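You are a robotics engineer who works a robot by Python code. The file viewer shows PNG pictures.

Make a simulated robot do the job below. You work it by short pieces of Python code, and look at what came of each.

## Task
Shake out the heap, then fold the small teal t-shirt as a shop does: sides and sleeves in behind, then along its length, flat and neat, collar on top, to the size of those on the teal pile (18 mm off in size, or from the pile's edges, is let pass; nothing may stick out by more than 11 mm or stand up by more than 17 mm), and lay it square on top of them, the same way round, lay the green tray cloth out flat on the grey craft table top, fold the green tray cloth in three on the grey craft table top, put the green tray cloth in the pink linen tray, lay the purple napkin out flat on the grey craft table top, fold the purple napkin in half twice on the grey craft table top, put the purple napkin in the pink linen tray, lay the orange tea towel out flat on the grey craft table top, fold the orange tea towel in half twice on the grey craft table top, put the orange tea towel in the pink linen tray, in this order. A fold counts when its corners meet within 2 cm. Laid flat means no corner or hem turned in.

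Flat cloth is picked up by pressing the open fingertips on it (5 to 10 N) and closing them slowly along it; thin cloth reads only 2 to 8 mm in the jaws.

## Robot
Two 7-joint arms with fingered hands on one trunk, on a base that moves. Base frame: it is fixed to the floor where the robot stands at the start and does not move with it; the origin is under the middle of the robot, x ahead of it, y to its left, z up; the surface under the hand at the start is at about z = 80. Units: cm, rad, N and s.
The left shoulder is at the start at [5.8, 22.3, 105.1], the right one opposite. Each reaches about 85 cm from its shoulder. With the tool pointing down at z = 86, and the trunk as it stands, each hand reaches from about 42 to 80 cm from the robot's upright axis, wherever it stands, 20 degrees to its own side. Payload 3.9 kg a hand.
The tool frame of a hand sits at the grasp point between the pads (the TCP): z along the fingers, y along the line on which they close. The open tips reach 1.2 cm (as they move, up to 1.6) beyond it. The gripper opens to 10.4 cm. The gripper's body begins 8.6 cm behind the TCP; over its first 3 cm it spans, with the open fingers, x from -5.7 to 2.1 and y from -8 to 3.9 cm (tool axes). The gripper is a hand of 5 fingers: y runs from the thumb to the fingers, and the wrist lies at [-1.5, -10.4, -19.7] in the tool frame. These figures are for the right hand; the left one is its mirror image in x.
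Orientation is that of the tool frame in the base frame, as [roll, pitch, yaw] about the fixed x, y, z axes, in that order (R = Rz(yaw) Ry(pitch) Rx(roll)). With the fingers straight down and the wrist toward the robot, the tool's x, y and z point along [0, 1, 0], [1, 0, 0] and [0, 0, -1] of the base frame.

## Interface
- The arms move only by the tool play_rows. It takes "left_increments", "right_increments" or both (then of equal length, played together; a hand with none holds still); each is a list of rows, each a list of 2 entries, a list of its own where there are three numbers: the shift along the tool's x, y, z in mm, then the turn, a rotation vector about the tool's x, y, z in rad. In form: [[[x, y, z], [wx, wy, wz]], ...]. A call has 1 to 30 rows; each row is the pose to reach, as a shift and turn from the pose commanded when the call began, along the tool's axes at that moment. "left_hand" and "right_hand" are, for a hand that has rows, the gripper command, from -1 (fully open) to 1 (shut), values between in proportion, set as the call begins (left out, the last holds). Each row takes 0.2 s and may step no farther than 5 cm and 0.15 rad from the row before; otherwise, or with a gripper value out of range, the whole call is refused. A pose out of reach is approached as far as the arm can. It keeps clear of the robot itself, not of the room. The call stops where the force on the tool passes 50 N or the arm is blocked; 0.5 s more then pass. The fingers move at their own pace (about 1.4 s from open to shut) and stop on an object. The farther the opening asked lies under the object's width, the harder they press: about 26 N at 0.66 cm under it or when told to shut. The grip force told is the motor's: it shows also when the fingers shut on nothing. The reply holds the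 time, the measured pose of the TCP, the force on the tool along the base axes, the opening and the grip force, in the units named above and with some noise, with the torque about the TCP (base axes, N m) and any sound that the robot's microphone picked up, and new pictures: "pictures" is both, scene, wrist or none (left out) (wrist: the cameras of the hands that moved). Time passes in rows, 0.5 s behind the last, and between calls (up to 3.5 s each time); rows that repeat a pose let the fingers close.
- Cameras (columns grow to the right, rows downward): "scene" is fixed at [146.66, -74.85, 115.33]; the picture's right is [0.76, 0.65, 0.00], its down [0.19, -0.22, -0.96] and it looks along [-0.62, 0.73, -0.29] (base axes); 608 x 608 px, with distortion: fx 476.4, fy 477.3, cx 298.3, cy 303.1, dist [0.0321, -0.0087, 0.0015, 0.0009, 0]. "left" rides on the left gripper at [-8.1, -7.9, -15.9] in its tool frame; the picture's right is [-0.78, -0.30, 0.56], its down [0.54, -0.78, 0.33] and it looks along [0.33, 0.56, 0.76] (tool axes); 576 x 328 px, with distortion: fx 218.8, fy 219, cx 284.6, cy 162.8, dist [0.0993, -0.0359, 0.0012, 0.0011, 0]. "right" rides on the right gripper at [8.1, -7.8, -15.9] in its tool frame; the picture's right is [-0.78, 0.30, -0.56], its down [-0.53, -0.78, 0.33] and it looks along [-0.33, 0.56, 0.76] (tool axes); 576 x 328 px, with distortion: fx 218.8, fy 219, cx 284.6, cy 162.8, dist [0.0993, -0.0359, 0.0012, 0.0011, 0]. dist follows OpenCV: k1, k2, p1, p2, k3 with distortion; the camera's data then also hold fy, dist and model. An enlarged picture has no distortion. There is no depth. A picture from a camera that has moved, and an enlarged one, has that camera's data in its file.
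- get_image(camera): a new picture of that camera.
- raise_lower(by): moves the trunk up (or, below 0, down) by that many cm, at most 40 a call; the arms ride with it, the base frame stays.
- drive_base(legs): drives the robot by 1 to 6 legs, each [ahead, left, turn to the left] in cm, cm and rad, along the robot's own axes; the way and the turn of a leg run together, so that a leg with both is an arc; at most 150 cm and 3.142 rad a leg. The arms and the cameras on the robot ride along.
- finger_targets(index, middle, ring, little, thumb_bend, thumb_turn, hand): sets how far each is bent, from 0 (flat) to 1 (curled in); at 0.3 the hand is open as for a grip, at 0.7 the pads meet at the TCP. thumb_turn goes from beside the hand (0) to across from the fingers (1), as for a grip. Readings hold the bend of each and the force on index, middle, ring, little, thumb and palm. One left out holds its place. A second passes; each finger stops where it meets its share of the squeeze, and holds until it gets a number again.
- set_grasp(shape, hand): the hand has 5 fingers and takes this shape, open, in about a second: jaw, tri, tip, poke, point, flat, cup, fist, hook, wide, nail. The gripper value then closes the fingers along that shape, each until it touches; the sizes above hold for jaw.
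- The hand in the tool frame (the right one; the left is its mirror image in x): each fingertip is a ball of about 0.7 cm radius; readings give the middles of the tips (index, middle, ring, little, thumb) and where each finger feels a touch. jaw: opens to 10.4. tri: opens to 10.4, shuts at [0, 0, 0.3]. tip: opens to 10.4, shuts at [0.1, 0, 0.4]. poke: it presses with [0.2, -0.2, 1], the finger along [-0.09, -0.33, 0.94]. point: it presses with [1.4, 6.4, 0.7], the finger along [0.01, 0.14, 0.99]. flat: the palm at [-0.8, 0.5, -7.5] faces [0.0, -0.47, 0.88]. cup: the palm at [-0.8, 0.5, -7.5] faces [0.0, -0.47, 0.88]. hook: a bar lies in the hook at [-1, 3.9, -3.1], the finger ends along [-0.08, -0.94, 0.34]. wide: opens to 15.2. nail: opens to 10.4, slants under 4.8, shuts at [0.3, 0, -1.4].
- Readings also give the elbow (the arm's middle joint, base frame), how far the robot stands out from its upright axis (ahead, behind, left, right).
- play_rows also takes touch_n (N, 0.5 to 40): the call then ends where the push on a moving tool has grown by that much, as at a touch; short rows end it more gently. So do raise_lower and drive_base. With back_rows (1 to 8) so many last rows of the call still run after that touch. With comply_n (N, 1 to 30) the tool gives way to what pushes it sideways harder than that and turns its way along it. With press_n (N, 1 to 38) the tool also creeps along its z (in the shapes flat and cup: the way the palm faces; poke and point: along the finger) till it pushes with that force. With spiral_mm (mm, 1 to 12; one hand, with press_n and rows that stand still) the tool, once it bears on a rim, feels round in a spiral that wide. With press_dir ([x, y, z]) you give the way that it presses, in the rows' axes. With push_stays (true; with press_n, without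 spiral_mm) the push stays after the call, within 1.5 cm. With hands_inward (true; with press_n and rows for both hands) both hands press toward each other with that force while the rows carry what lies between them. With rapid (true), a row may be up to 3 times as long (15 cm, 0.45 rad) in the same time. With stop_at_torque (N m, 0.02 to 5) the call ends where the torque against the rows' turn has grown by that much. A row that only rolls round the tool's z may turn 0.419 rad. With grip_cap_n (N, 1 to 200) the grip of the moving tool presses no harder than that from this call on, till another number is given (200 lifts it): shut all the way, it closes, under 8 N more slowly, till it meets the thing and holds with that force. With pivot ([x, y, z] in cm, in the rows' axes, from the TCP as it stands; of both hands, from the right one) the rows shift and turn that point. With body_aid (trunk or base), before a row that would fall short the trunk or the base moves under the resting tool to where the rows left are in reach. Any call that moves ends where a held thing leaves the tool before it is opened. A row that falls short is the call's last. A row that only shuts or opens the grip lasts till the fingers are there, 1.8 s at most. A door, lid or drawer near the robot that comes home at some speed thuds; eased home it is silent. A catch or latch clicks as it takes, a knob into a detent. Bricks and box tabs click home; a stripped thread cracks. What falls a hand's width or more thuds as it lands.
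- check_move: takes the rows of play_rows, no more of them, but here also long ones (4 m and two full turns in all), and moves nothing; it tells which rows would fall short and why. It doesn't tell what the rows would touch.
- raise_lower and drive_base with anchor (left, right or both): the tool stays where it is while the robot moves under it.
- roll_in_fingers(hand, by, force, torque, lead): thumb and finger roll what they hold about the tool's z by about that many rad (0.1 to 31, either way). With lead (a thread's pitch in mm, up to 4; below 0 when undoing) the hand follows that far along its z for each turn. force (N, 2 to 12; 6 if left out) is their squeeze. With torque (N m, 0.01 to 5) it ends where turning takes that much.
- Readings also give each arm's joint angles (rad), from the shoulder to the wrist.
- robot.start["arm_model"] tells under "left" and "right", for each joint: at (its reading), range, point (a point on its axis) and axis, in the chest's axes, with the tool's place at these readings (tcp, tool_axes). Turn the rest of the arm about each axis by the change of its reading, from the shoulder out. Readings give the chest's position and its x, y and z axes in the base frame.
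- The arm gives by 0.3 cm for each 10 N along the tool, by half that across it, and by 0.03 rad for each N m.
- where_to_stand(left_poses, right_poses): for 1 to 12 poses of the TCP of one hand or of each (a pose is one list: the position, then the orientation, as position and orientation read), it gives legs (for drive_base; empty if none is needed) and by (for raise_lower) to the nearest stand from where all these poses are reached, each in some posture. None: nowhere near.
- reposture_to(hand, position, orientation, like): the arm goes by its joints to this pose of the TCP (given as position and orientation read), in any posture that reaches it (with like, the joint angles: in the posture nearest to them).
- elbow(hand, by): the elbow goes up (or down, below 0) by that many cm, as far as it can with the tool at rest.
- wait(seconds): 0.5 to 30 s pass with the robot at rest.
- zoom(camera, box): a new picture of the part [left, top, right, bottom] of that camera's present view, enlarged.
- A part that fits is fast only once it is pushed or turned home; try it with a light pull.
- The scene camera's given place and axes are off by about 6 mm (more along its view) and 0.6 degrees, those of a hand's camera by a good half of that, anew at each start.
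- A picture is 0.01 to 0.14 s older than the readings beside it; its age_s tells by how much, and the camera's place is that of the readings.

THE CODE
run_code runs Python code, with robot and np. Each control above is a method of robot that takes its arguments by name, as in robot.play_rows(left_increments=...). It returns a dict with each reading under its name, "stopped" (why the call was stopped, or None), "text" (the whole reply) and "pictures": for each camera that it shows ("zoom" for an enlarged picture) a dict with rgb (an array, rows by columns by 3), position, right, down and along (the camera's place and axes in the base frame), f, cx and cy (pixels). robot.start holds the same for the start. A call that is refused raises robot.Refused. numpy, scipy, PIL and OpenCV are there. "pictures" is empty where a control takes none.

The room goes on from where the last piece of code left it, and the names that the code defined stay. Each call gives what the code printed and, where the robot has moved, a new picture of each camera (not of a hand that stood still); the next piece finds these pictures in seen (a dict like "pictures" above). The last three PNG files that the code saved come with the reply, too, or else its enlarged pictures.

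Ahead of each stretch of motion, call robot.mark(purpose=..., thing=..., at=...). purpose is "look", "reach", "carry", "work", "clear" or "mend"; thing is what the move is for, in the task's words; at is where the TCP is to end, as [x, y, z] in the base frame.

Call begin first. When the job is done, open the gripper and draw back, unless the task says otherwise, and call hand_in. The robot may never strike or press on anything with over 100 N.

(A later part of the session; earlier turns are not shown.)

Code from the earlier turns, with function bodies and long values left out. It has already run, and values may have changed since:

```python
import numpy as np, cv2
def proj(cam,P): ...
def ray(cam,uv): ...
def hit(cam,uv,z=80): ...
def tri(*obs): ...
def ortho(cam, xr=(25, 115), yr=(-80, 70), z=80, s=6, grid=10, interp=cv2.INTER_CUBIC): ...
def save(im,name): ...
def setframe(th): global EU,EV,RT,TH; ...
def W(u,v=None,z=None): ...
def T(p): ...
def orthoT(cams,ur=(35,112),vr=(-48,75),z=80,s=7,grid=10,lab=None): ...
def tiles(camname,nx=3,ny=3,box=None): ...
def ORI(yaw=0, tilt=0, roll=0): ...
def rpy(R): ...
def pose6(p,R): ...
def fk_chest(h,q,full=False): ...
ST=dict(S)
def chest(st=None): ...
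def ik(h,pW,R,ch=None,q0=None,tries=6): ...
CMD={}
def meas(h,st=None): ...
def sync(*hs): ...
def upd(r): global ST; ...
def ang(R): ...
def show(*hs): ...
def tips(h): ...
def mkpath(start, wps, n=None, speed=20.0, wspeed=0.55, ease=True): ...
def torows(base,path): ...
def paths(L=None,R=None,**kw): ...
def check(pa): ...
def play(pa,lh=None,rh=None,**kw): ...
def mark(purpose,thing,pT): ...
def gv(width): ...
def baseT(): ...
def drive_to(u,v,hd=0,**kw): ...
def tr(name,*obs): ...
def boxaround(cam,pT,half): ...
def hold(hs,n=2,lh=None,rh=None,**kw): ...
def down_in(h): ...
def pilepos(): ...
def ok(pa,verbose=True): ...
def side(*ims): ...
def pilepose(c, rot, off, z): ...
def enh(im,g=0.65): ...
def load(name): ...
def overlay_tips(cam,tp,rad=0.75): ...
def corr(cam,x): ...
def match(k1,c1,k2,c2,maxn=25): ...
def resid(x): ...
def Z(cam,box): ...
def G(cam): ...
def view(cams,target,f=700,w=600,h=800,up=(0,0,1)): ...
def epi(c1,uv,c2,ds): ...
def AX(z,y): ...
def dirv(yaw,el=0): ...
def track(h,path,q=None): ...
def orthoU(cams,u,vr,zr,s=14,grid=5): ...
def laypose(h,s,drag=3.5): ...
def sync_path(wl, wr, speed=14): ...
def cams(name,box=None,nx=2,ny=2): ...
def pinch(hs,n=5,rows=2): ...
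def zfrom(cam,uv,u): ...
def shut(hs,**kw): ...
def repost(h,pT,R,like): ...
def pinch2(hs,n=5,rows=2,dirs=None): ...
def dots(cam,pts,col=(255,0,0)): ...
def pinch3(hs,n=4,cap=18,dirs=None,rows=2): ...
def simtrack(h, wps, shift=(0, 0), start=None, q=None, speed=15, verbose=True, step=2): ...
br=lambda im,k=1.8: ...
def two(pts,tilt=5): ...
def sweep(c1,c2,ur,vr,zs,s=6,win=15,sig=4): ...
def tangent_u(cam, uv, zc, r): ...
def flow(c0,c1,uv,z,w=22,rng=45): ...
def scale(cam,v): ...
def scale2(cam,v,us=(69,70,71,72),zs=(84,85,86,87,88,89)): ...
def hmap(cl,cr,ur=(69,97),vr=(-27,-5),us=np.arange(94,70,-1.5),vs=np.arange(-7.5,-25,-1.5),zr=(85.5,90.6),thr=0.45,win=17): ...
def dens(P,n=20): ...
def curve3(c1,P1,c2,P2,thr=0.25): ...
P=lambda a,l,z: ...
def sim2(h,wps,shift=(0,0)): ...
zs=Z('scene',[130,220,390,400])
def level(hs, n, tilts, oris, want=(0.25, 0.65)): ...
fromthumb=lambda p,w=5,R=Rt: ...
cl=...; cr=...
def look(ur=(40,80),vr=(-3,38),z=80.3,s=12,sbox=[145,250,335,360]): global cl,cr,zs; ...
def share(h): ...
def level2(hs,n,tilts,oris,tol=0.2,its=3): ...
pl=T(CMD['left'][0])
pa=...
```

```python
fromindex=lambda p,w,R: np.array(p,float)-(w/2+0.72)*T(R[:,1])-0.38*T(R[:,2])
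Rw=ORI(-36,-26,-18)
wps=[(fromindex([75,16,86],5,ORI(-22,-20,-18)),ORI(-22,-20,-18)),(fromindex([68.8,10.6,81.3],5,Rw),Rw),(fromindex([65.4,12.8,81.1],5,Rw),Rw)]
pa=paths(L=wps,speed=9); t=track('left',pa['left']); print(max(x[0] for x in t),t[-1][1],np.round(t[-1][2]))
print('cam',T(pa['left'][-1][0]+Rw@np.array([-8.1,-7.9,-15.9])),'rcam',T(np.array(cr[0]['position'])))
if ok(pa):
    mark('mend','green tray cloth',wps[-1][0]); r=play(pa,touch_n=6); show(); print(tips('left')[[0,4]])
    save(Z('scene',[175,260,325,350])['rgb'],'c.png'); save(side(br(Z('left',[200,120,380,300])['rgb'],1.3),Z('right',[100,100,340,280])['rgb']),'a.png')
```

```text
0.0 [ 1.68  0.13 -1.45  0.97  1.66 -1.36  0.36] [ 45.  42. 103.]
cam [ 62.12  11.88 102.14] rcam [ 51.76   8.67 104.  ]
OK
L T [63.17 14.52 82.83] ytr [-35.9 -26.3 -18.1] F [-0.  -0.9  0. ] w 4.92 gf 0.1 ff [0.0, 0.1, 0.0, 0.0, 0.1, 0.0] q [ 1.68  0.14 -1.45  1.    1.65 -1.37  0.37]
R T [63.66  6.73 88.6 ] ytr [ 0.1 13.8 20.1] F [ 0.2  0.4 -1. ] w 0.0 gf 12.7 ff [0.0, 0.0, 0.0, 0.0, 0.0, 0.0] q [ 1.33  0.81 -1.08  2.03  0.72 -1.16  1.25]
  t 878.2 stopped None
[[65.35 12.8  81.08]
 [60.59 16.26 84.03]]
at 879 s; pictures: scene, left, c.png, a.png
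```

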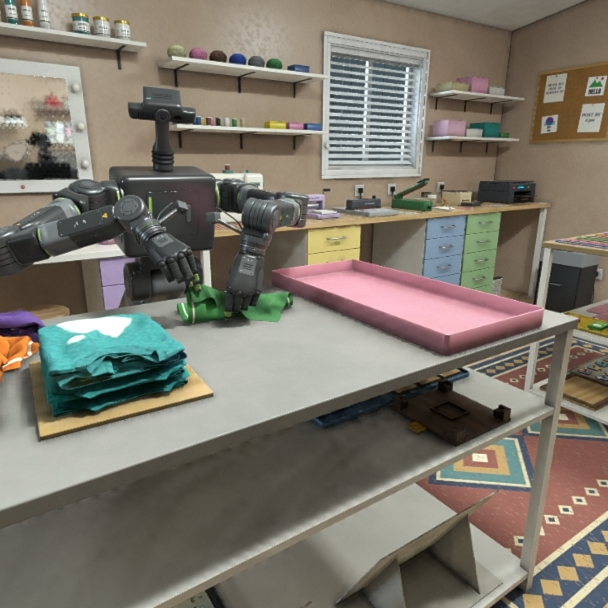

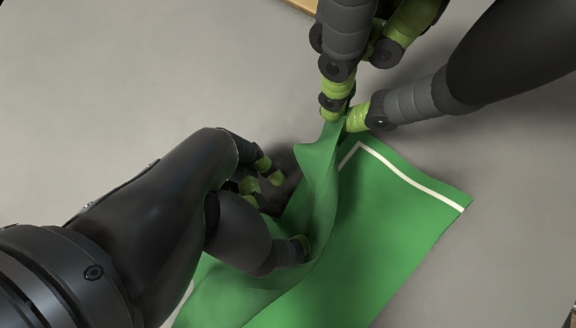

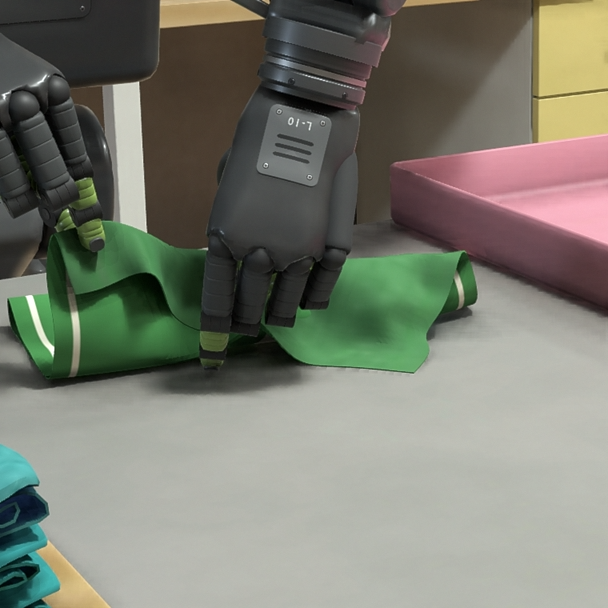

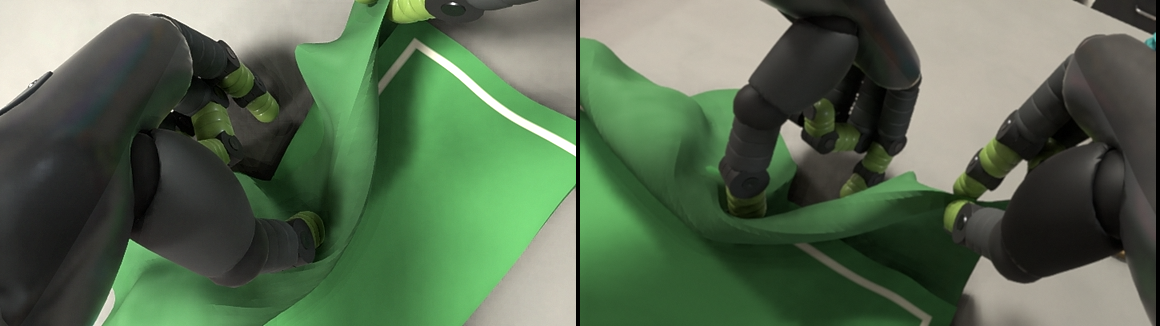

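```python
Rw=ORI(-30,-30,-16)
pa=paths(L=[([64.5,14.2,86.5],ORI(-34,-28,-18)),([67,16,90],Rw)],speed=7)
if ok(pa):
    r=play(pa,lh=gv(7)); show(); look(z=80.2,ur=(45,85),sbox=[165,255,325,355])
```

```text
OK
L T [66.93 15.97 89.93] ytr [-29.9 -29.9 -16. ] F [-0.1 -0.   0.2] w 6.88 gf 0.0 ff [0.1, 0.1, 0.1, 0.1, 0.1, 0.0] q [ 1.81 -0.01 -1.4   0.61  1.68 -1.55  0.27]
R T [63.66  6.72 88.6 ] ytr [ 0.1 13.8 20.2] F [-0.1 -0.9  0.2] w 0.0 gf 12.9 ff [0.0, 0.0, 0.1, 0.0, 0.1, 0.0] q [ 1.33  0.81 -1.08  2.03  0.72 -1.16  1.25]
  t 884.8 stopped None
at 887 s; pictures: scene, left, b.png, c.png, a.png
```

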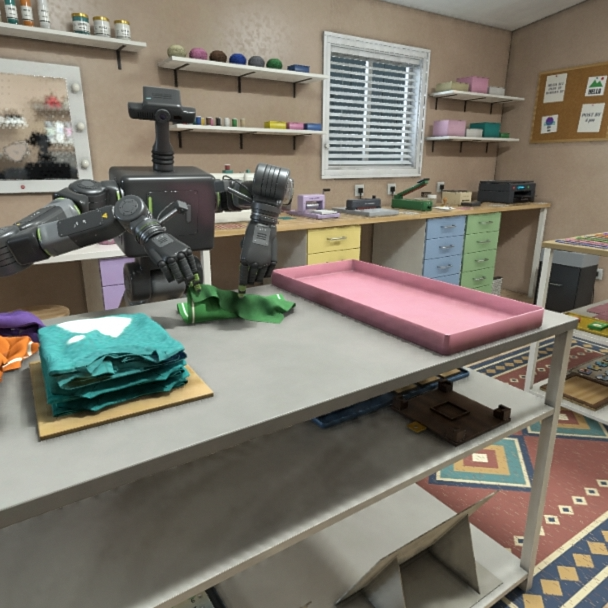

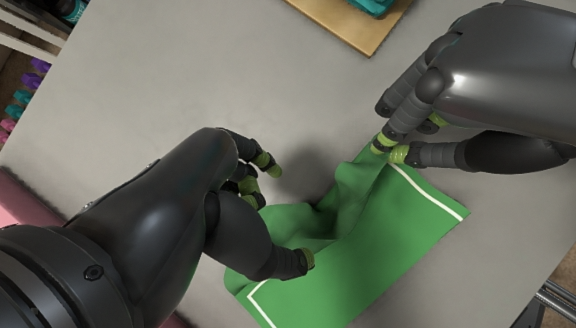

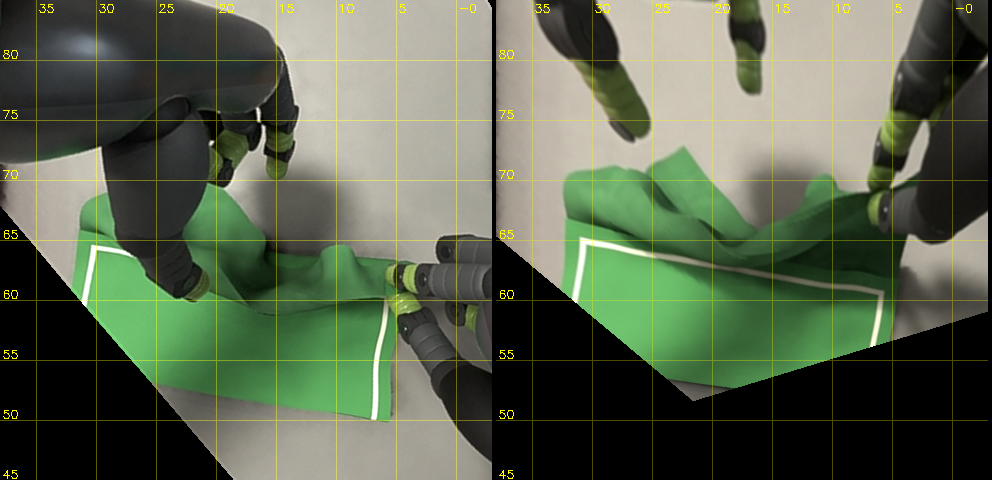

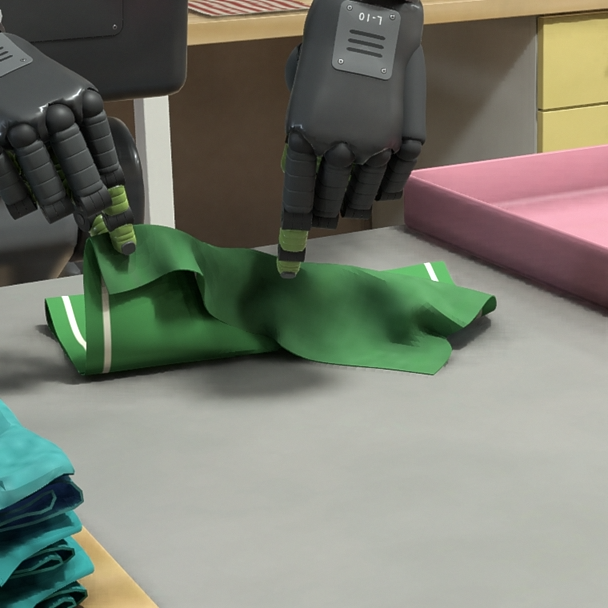

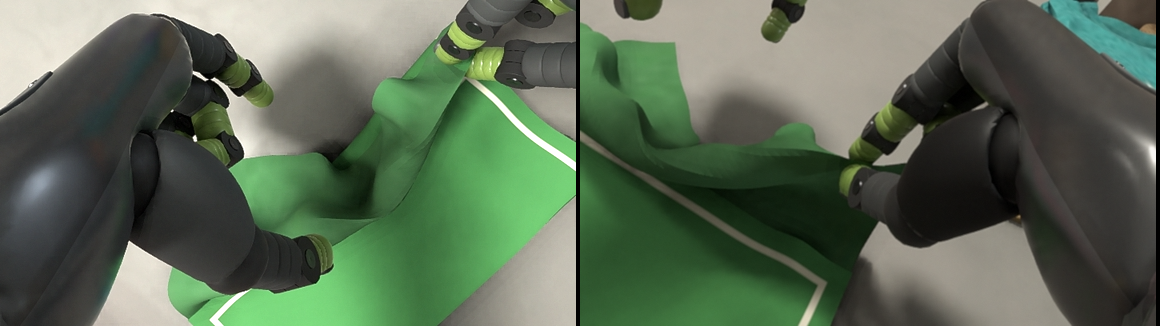

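```python
z1=Z('scene',[245,285,305,335]); z2=Z('right',[40,90,260,220])
save(z1['rgb'],'a.png'); save(br(z2['rgb'],1.3),'b.png')
print(T(np.array(z1['position'])),T(np.array(z2['position'])))
```

```text
[161.48 -29.69 115.44] [ 51.76   8.64 104.  ]
at 891 s; pictures: a.png, b.png
```

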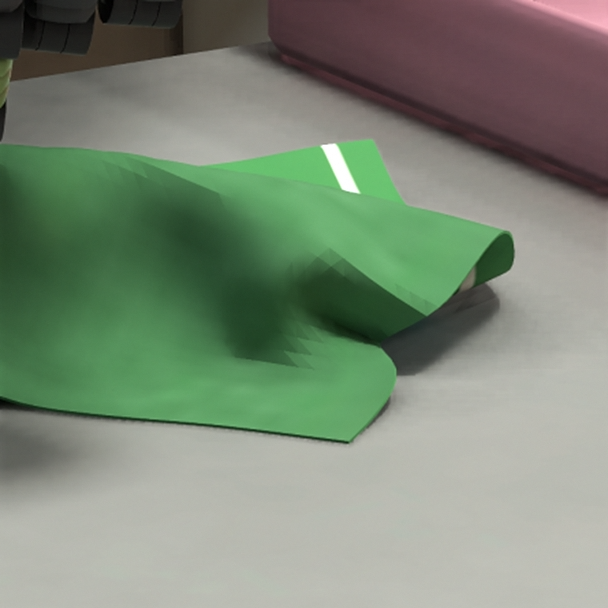

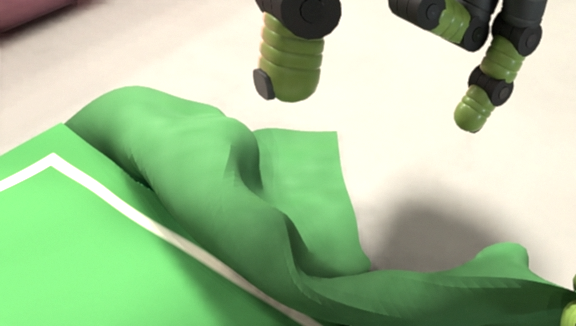

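```python
Rw=ORI(-30,-5,-6)
pa=paths(L=[([68.5,24,87.5],Rw)],speed=10)
if ok(pa):
    mark('mend','green tray cloth',[68.5,24,87.5]); r=play(pa,lh=gv(5)); show('left')
    zl=Z('left',[230,150,430,328]); save(br(zl['rgb'],1.3),'a.png')
    cl=[G('left'),zl]; cr=[G('right'),Z('right',[40,90,260,220])]
    hmap(cl,cr,ur=(58,76),vr=(12,34),us=np.arange(73,60,-1.),vs=np.arange(31,15,-1.),zr=(80,85),thr=0.4,win=13)
    save(side(br(orthoT(cl,(58,78),(10,35),82,s=22,grid=2),1.2),orthoT(cr,(58,78),(10,35),82,s=22,grid=2)),'b.png')
```

```text
OK
L T [68.59 24.28 87.53] ytr [-29.9  -4.7  -5.9] F [ 0.3  0.6 -0.9] w 4.93 gf 0.0 ff [0.0, 0.0, 0.0, 0.1, 0.0, 0.0] q [ 1.74  0.49 -1.48  1.38  1.42 -1.11  0.43]
  t 896.1 stopped None
       31.0  30.0  29.0  28.0  27.0  26.0  25.0  24.0  23.0  22.0  21.0  20.0  19.0  18.0  17.0  16.0
 73.0   -     -     -    80.0  80.0  80.0  80.2  80.5  80.4  80.4  80.1  80.3  80.0  80.1   -     -  
 72.0   -     -     -    80.5  80.4  80.6  80.8  80.7  80.6  80.4  80.3  80.3  80.2  80.2  80.4   -  
 71.0  80.0   -     -     -    81.7  81.7  80.9  80.8  80.6  80.4  80.3  80.2  80.3  80.2  80.0  84.1
 70.0  83.5  80.0  80.0   -    81.9  82.2  80.9  80.9  80.8  80.4  80.3  80.1  80.1  80.1  80.0  80.0
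 69.0  83.2  84.8  81.1  81.0  82.4  82.4  81.6  81.2  81.3  80.4  80.5  80.4  80.2  80.2  80.1  80.0
 68.0  83.2  84.6  84.6  82.3  82.5  82.7  82.3  82.3  82.4  81.0  81.0  80.7  80.3  80.3  80.3  80.2
 67.0  83.7  84.9  84.9  82.5  82.5   -     -    83.7  83.7  82.0  81.8  81.6  80.4  80.4  80.4  80.7
 66.0  83.7  81.7  82.1  82.0  80.0  81.3  83.0   -    84.6  84.8  83.9  83.9  80.8  80.9  80.9  81.5
 65.0  81.3  81.0  81.0  81.0  81.0  81.2  83.6  84.4  84.7  84.9  84.9  84.5  83.7  82.7  81.7  81.6
 64.0  81.1  80.8  80.9  80.9  81.0  81.1  81.1  81.1  84.9  84.8  84.9  84.5  84.5  84.6   -     -  
 63.0  84.9  80.8  80.8  80.9  81.0  81.0  81.1  80.9  80.9  84.5  84.8  84.7  84.6  84.6  84.7   -  
 62.0  84.9  84.9  80.2  80.7  80.7  80.6  80.4  80.7  80.8  80.0  80.0  80.0  84.9  84.9  84.9   -  
 61.0  84.9  84.8  84.9  80.7  80.6  80.7  80.7  80.2  80.4  80.4  80.4  80.9  80.9  81.4  81.4  81.4
median 80.99999999999994
at 897 s; pictures: scene, left, a.png, b.png
```

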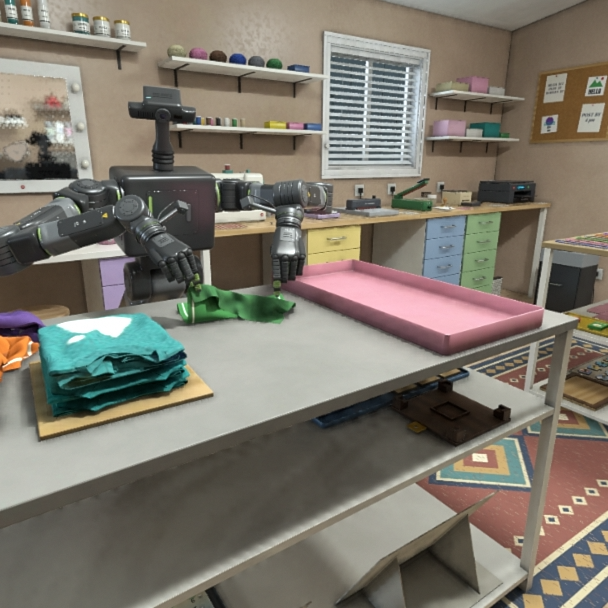

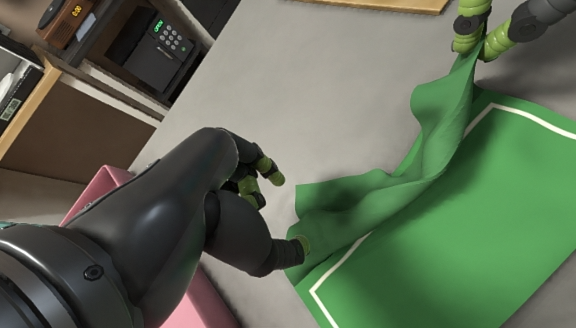

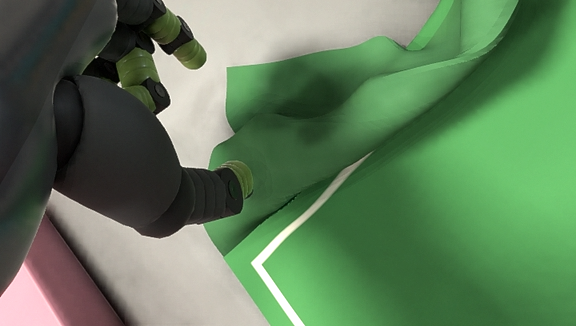

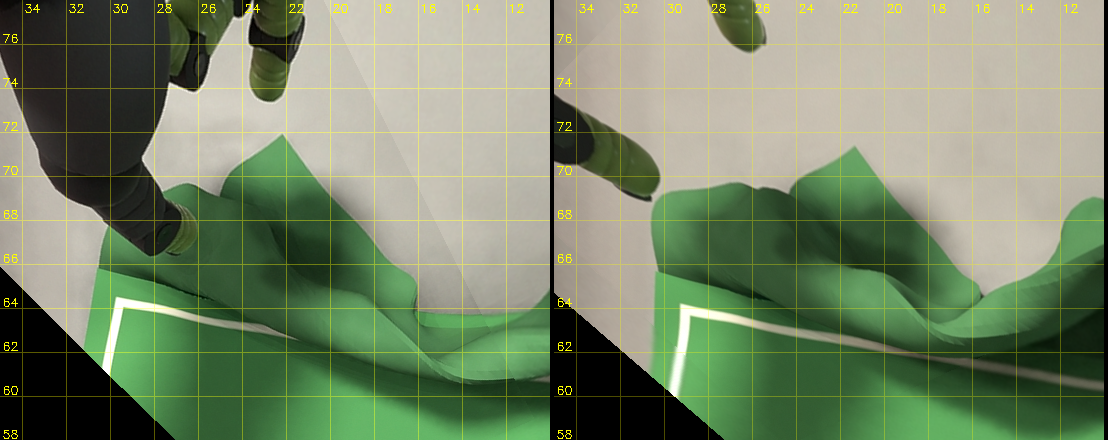

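```python
Rw=ORI(-33,-3,-6)
r=play(paths(L=[([67.0,24.2,82.6],Rw)],speed=6))
r=hold(['left'],1,lh=1,grip_cap_n=14)
for i in range(3):
    if ST['left_gripper_force']>8: break
    hold(['left'],1)
show('left')
pa=sync_path([([66,25.5,85.5],ORI(-25,0,-6)),([63.5,27.8,87],ORI(-12,3,-6))],[([62.8,6.6,88.0],ORI(-4,14,14)),([60.5,6.8,87],ORI(-9,14,8))],speed=6)
if ok(pa):
    r=play(pa); show(); look(z=81,ur=(45,85),sbox=[165,255,325,355])
```

```text
L T [67.02 24.57 82.4 ] ytr [-33.   -3.1  -6.1] F [-0.3  0.2 -0.2] w 0.0 gf 14.0 ff [0.0, 0.1, 0.1, 0.0, 0.0, 0.0] q [ 1.65  0.55 -1.48  1.47  1.35 -1.    0.42]
  t 901.1 stopped None
OK
L T [63.54 28.03 86.72] ytr [-12.1   3.1  -6.1] F [-0.3 -2.3 -1.6] w 0.0 gf 14.5 ff [0.0, 0.0, 0.0, 0.0, 0.0, 0.0] q [ 1.71  0.72 -1.49  1.85  1.03 -1.14  1.05]
R T [60.46  6.91 86.88] ytr [-9.  14.   7.9] F [ 0.5  2.3 -0.1] w 0.0 gf 13.3 ff [0.0, 0.0, 0.1, 0.0, 0.0, 0.0] q [ 1.37  0.67 -1.19  2.13  0.51 -1.6   1.42]
  t 903.2 stopped None
at 904 s; pictures: scene, right, left, b.png, c.png, a.png
```

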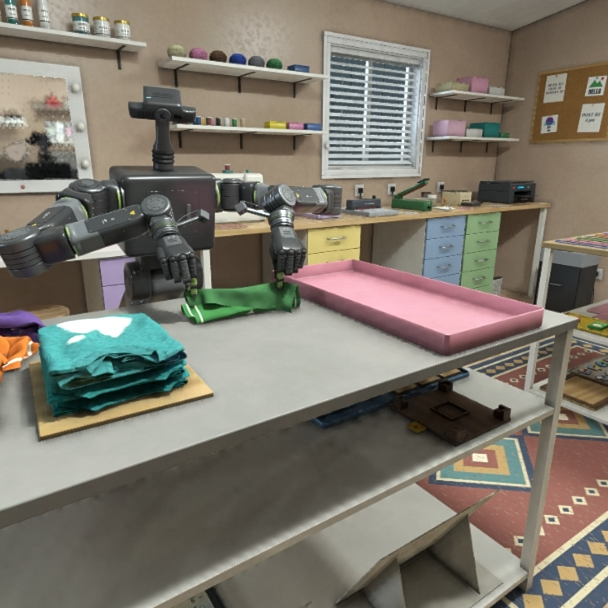

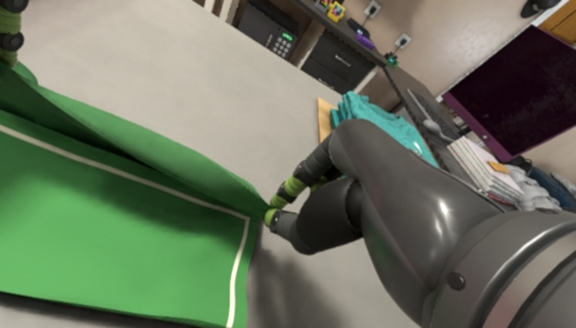

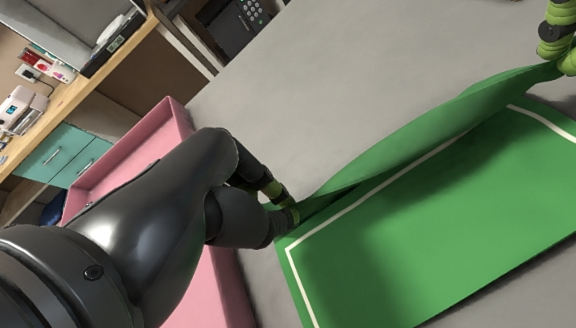

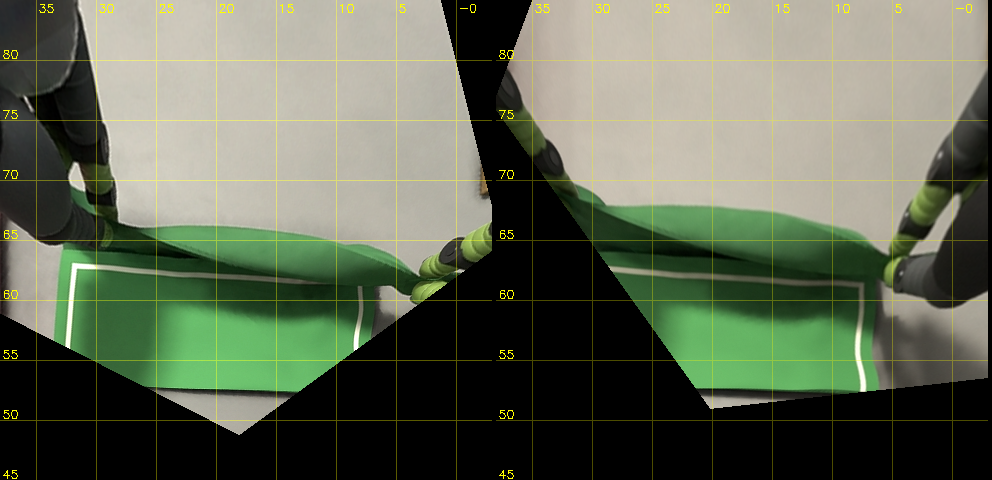

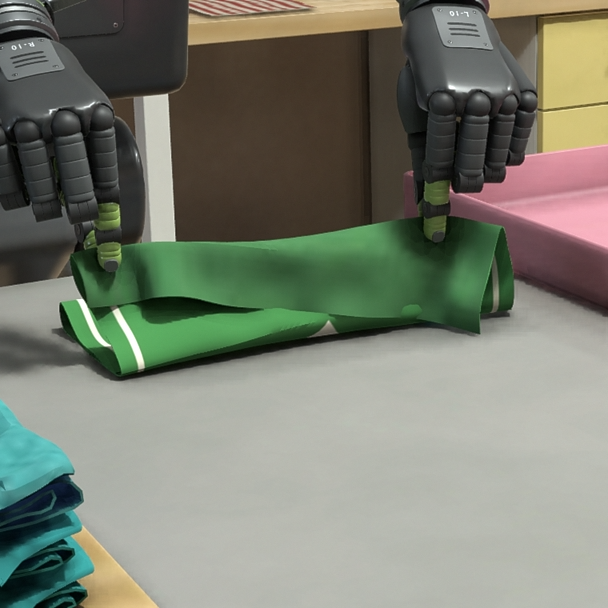

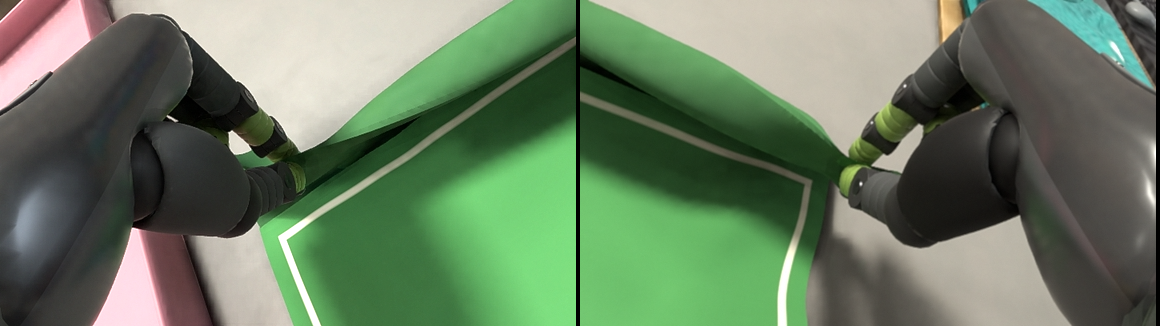

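```python
pa=sync_path([([62,27.6,85.3],ORI(-6,10,-6)),([60.3,27.5,83.4],ORI(-4,22,-6))],[([58.5,7.3,85.8],ORI(-6,14,7)),([56.7,7.7,83.8],ORI(-4,15,6))],speed=5)
if ok(pa):
    mark('work','green tray cloth',[60.3,27.5,83.4]); r=play(pa); show(); look(z=81,ur=(45,75),sbox=[165,255,325,355])
```

```text
OK
L T [60.37 27.7  83.19] ytr [-4.1 21.6 -6. ] F [0.1 0.4 0. ] w 0.0 gf 14.3 ff [0.1, 0.1, 0.1, 0.0, 0.0, 0.0] q [ 1.54  0.78 -1.58  2.17  0.34 -1.24  1.54]
R T [56.56  7.77 83.83] ytr [-4.1 14.6  6.2] F [0.1 0.4 0.6] w 0.0 gf 12.7 ff [0.0, 0.0, 0.1, 0.0, 0.1, 0.0] q [ 1.29  0.7  -1.25  2.25  0.42 -1.6   1.44]
  t 905.8 stopped None
at 908 s; pictures: scene, right, left, b.png, c.png, a.png
```

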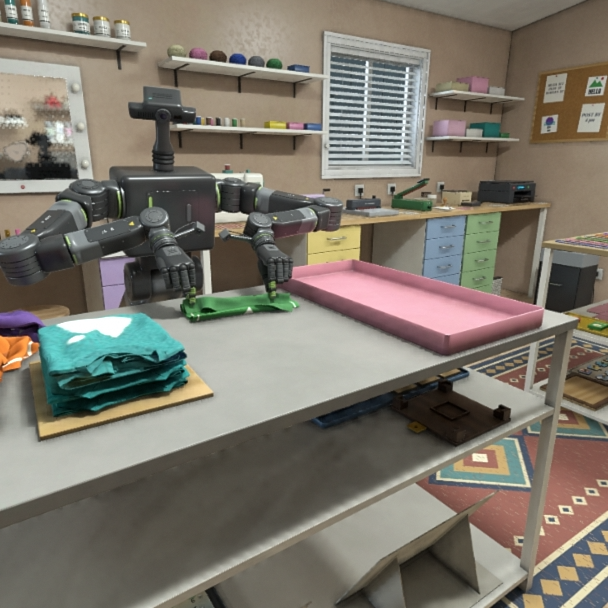

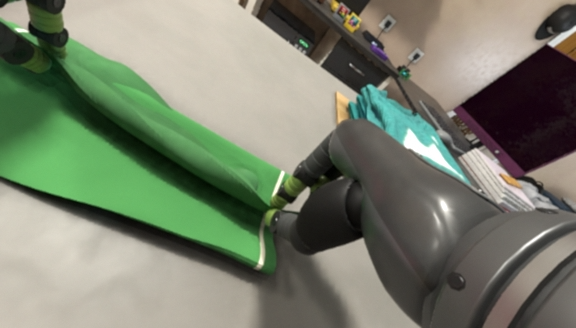

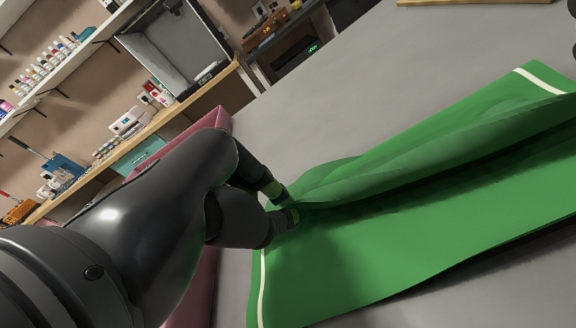

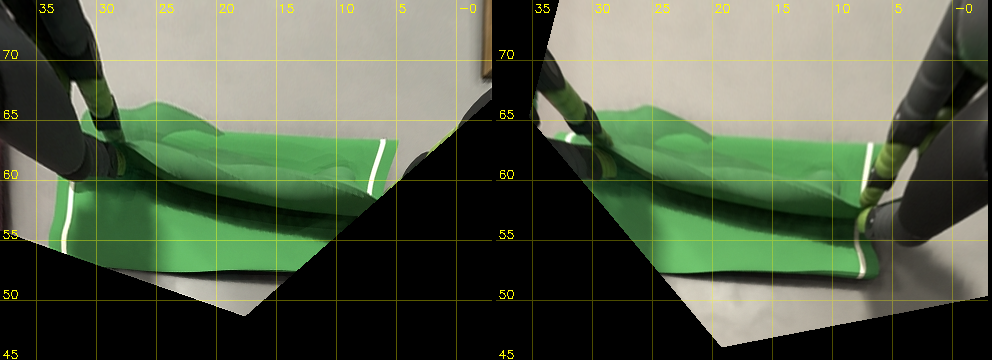

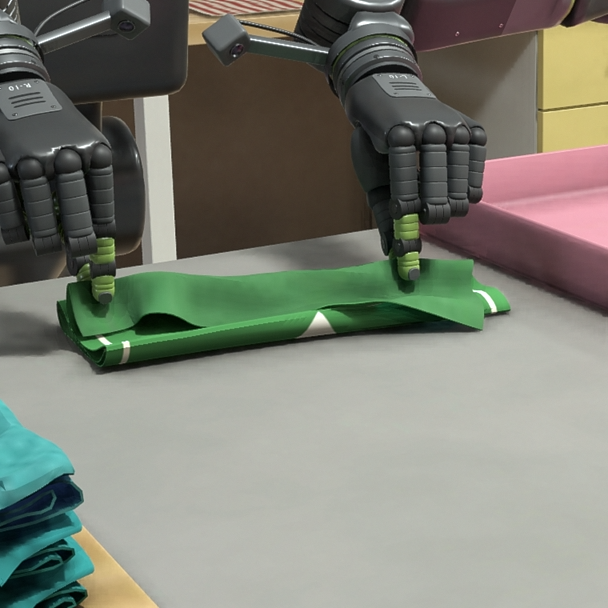

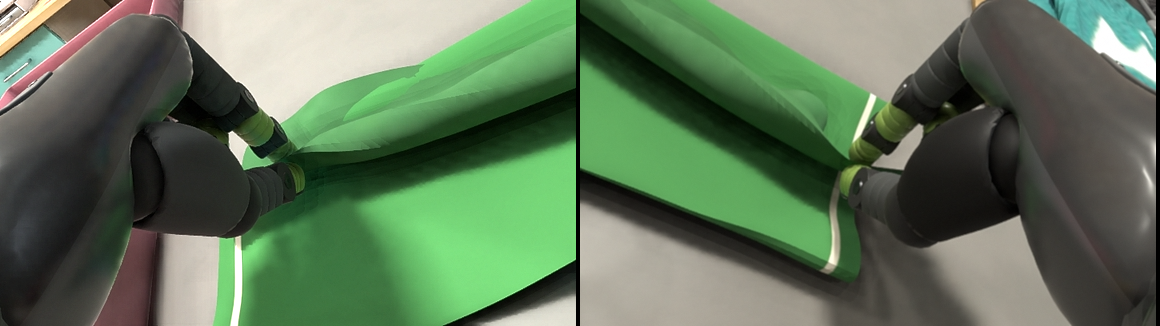

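```python
mark('reach','green tray cloth',[65,29,87])
hold(['left'],1,lh=gv(3))
pa=paths(L=[([60.6,27.7,85.8],ORI(-4,15,-6)),([64.5,28.5,87.5],ORI(-4,-12,-6))],speed=7)
r=play(pa,lh=gv(4)); show('left'); look(z=81.5,ur=(48,72),s=16,sbox=[235,270,315,335])
```

```text
L T [64.53 28.69 87.5 ] ytr [ -4.1 -11.8  -6.1] F [-0.9 -0.2 -0.1] w 3.96 gf 0.1 ff [0.1, 0.0, 0.0, 0.0, 0.0, 0.1] q [ 1.77  0.59 -1.47  1.58  1.29 -1.35  0.99]
  t 911.3 stopped None
at 911 s; pictures: scene, left, b.png, c.png, a.png
```

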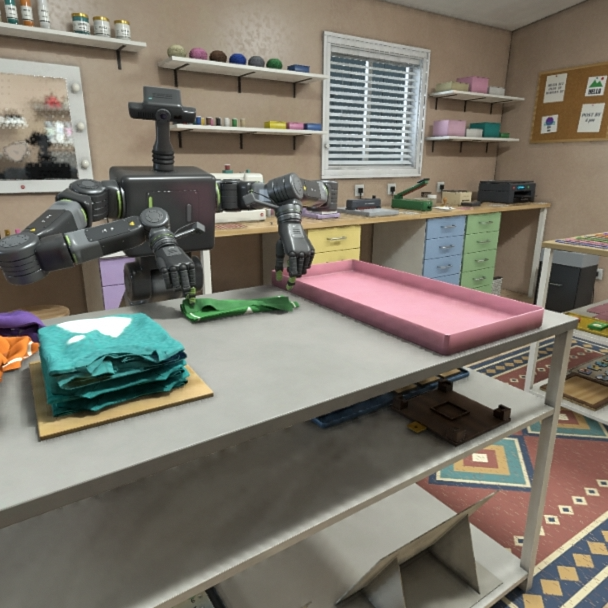

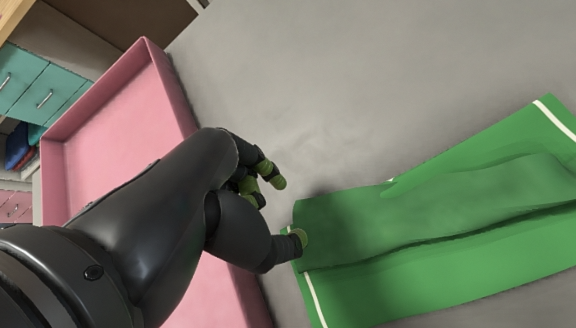

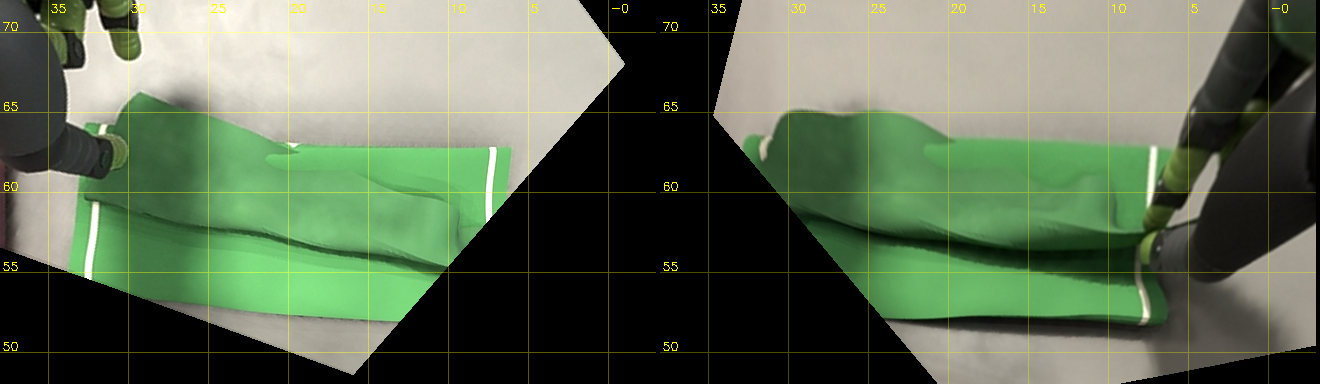

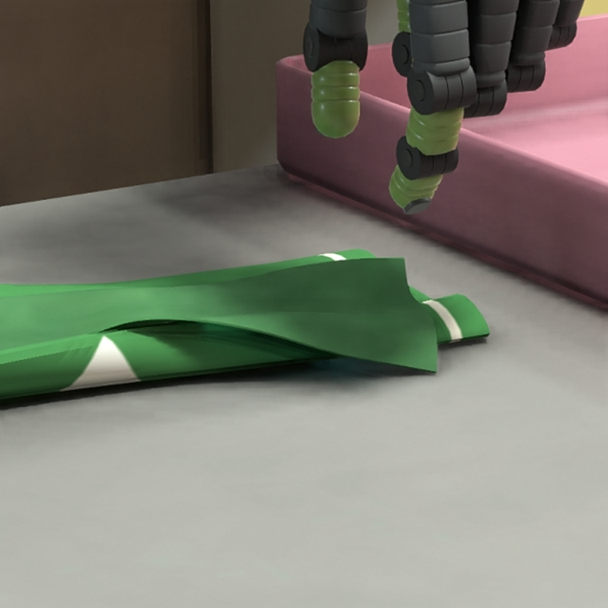

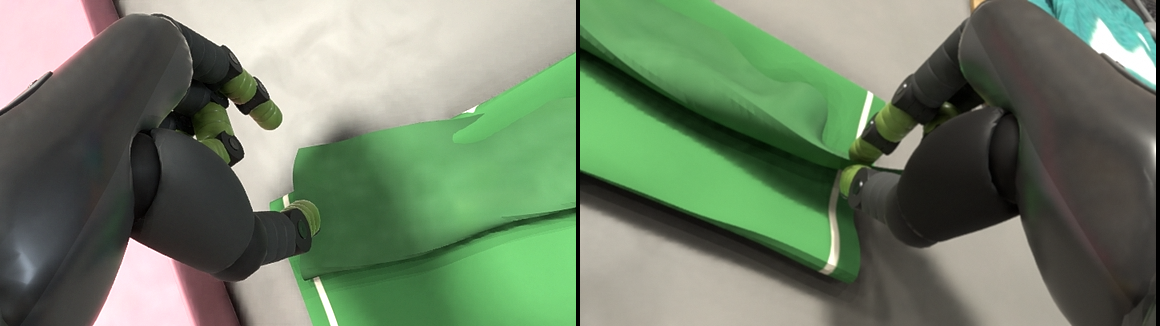

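```python
zl=Z('left',[280,170,420,250]); save(br(zl['rgb'],1.4),'a.png')
P2=[(296,200),(310,197.5),(325,194),(345,189),(365,185.5),(385,182.5),(400,179)]
curve3(zs,[(437,373),(380,362),(330,351),(280,337),(230,323),(180,319),(120,327)],cl[0],P2,thr=0.5)
print(T(hit(zs,(488,335),80.6)),T(hit(zs,(100,390),80.4)))
```

```text
(437, 373) [[66.6, 29.8, 80.0]]
(380, 362) [[65.9, 28.1, 80.4]]
(330, 351) [[65.3, 26.6, 80.9]]
(280, 337) [[64.8, 25.1, 81.5]]
(230, 323) [[64.2, 23.6, 82.0]]
(180, 319) [[63.6, 22.1, 82.3]]
(120, 327) [[62.9, 20.3, 82.1]]
[65.67 32.46 80.6 ] [63.66 19.21 80.4 ]
at 911 s; pictures: a.png
```

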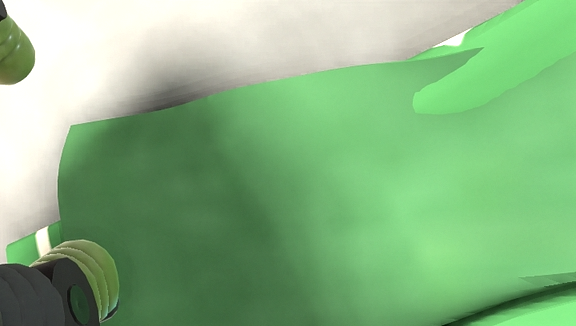

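```python
Rw=ORI(-10,-33,-5)
wps=[(fromindex([67.3,23.0,83.5],4.5,ORI(-9,-28,-5)),ORI(-9,-28,-5)),(fromindex([66.3,23.0,81.1],4.5,Rw),Rw),(fromindex([63.9,23.3,81.05],4.5,Rw),Rw)]
pa=paths(L=wps,speed=7)
if ok(pa):
    mark('reach','green tray cloth',wps[-1][0]); r=play(pa,lh=gv(4.5)); show('left'); print(tips('left')[[0,4]])
    save(Z('scene',[235,270,315,335])['rgb'],'c.png'); save(side(br(Z('left',[220,130,380,290])['rgb'],1.3),Z('right',[20,0,240,160])['rgb']),'a.png')
```

```text
OK
L T [61.59 23.76 82.74] ytr [-10.1 -32.7  -5.1] F [-0.2  0.5  1. ] w 4.42 gf 0.1 ff [0.1, 0.0, 0.1, 0.1, 0.0, 0.0] q [ 1.71  0.35 -1.49  1.26  1.52 -1.52  0.79]
  t 913.6 stopped None
[[63.76 23.34 80.88]
 [58.86 24.31 84.05]]
at 914 s; pictures: scene, left, c.png, a.png
```

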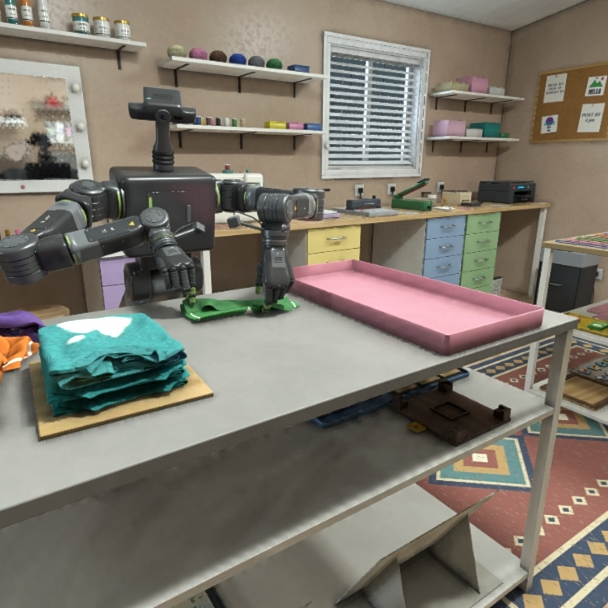

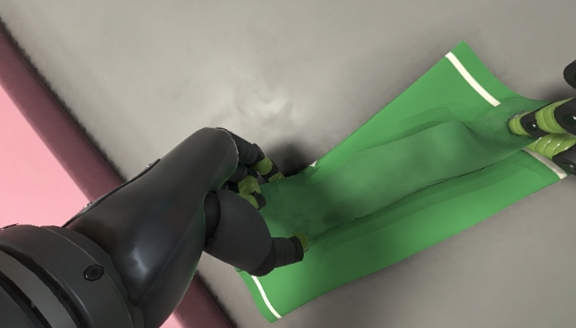

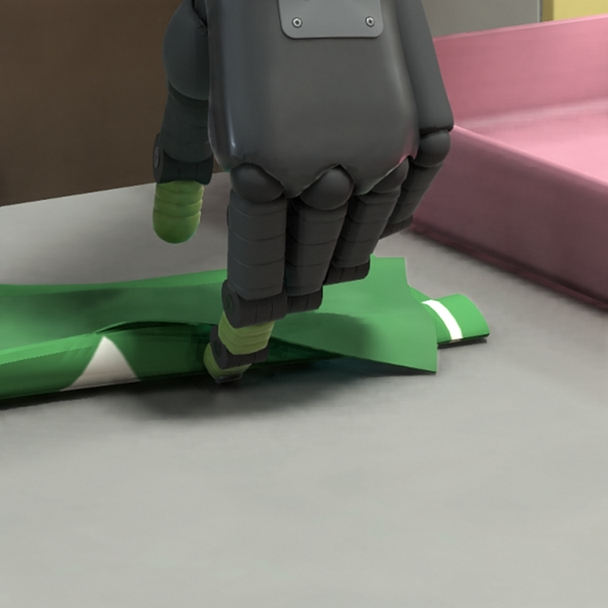

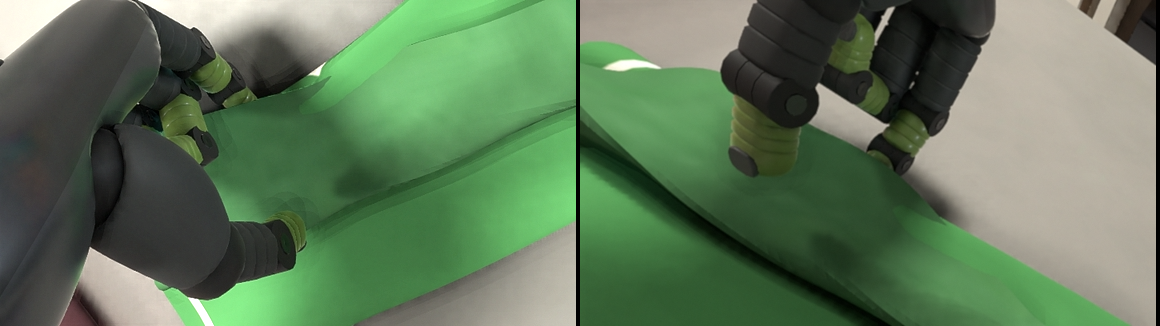

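```python
wps=[(fromindex(p,4.5,Rw),Rw) for p in [[64.0,25.5,81.2],[64.15,27.2,81.4],[63.9,27.8,82.3],[63.0,28.2,83.1]]]
pa=paths(L=wps,speed=4)
if ok(pa):
    r=play(pa); show('left'); print(tips('left')[[0,4]])
    save(Z('scene',[235,270,315,335])['rgb'],'c.png'); save(side(br(Z('left',[220,130,380,290])['rgb'],1.3),Z('right',[0,0,220,160])['rgb']),'a.png')
```

```text
OK
L T [60.76 28.81 84.92] ytr [-10.2 -32.7  -5.2] F [0.  0.  1.6] w 4.42 gf 0.1 ff [0.0, 0.0, 0.0, 0.0, 0.0, 0.1] q [ 1.74  0.48 -1.48  1.36  1.56 -1.55  0.75]
  t 916.1 stopped None
[[62.93 28.39 83.06]
 [58.03 29.37 86.23]]
at 916 s; pictures: scene, left, c.png, a.png
```

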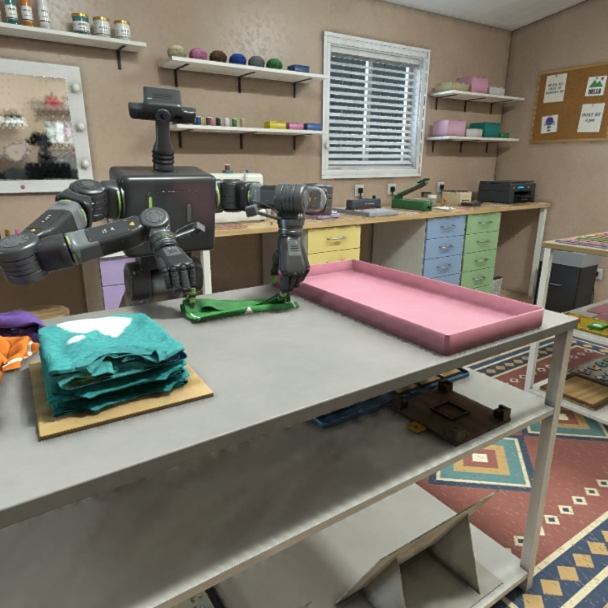

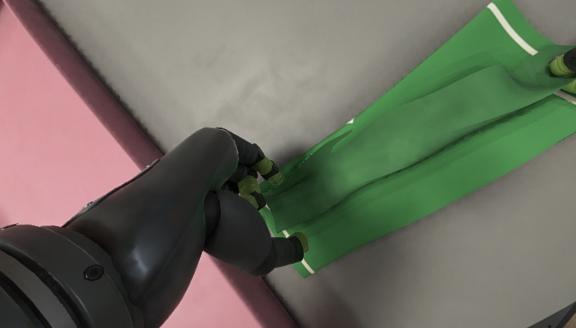

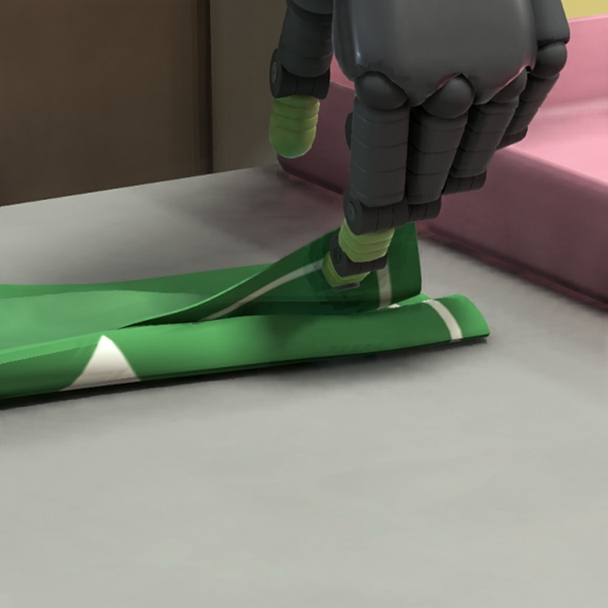

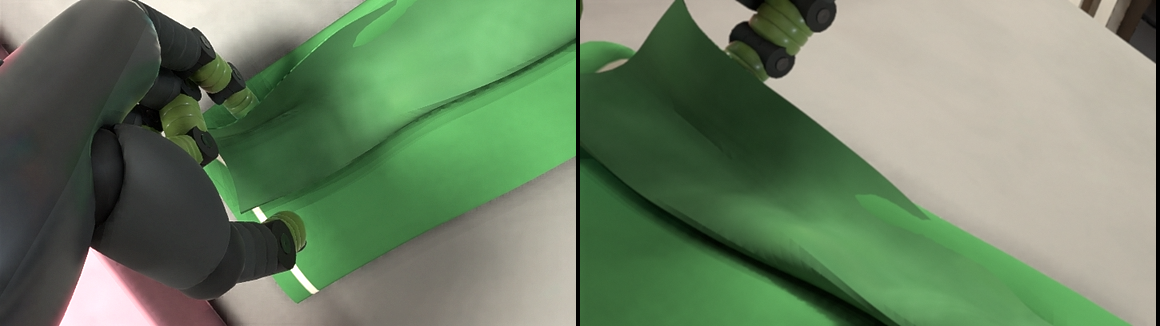

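```python
p=T(CMD['left'][0])
pa=paths(L=[(p+[0.1,0.0,-0.7],Rw)],n=3)
r=play(pa,lh=1,grip_cap_n=13)
for i in range(3):
    if ST['left_gripper_force']>8: break
    hold(['left'],1)
show('left')
save(Z('scene',[235,270,315,335])['rgb'],'c.png'); save(side(br(Z('left',[220,130,380,290])['rgb'],1.3),Z('right',[0,0,220,160])['rgb']),'a.png')
```

```text
L T [60.99 28.78 84.25] ytr [-10.2 -32.7  -5.2] F [-0.4 -0.3  0.2] w 0.0 gf 13.0 ff [0.0, 0.0, 0.0, 0.1, 0.0, 0.0] q [ 1.73  0.48 -1.49  1.36  1.55 -1.54  0.75]
  t 918.7 stopped None
at 919 s; pictures: scene, left, c.png, a.png
```

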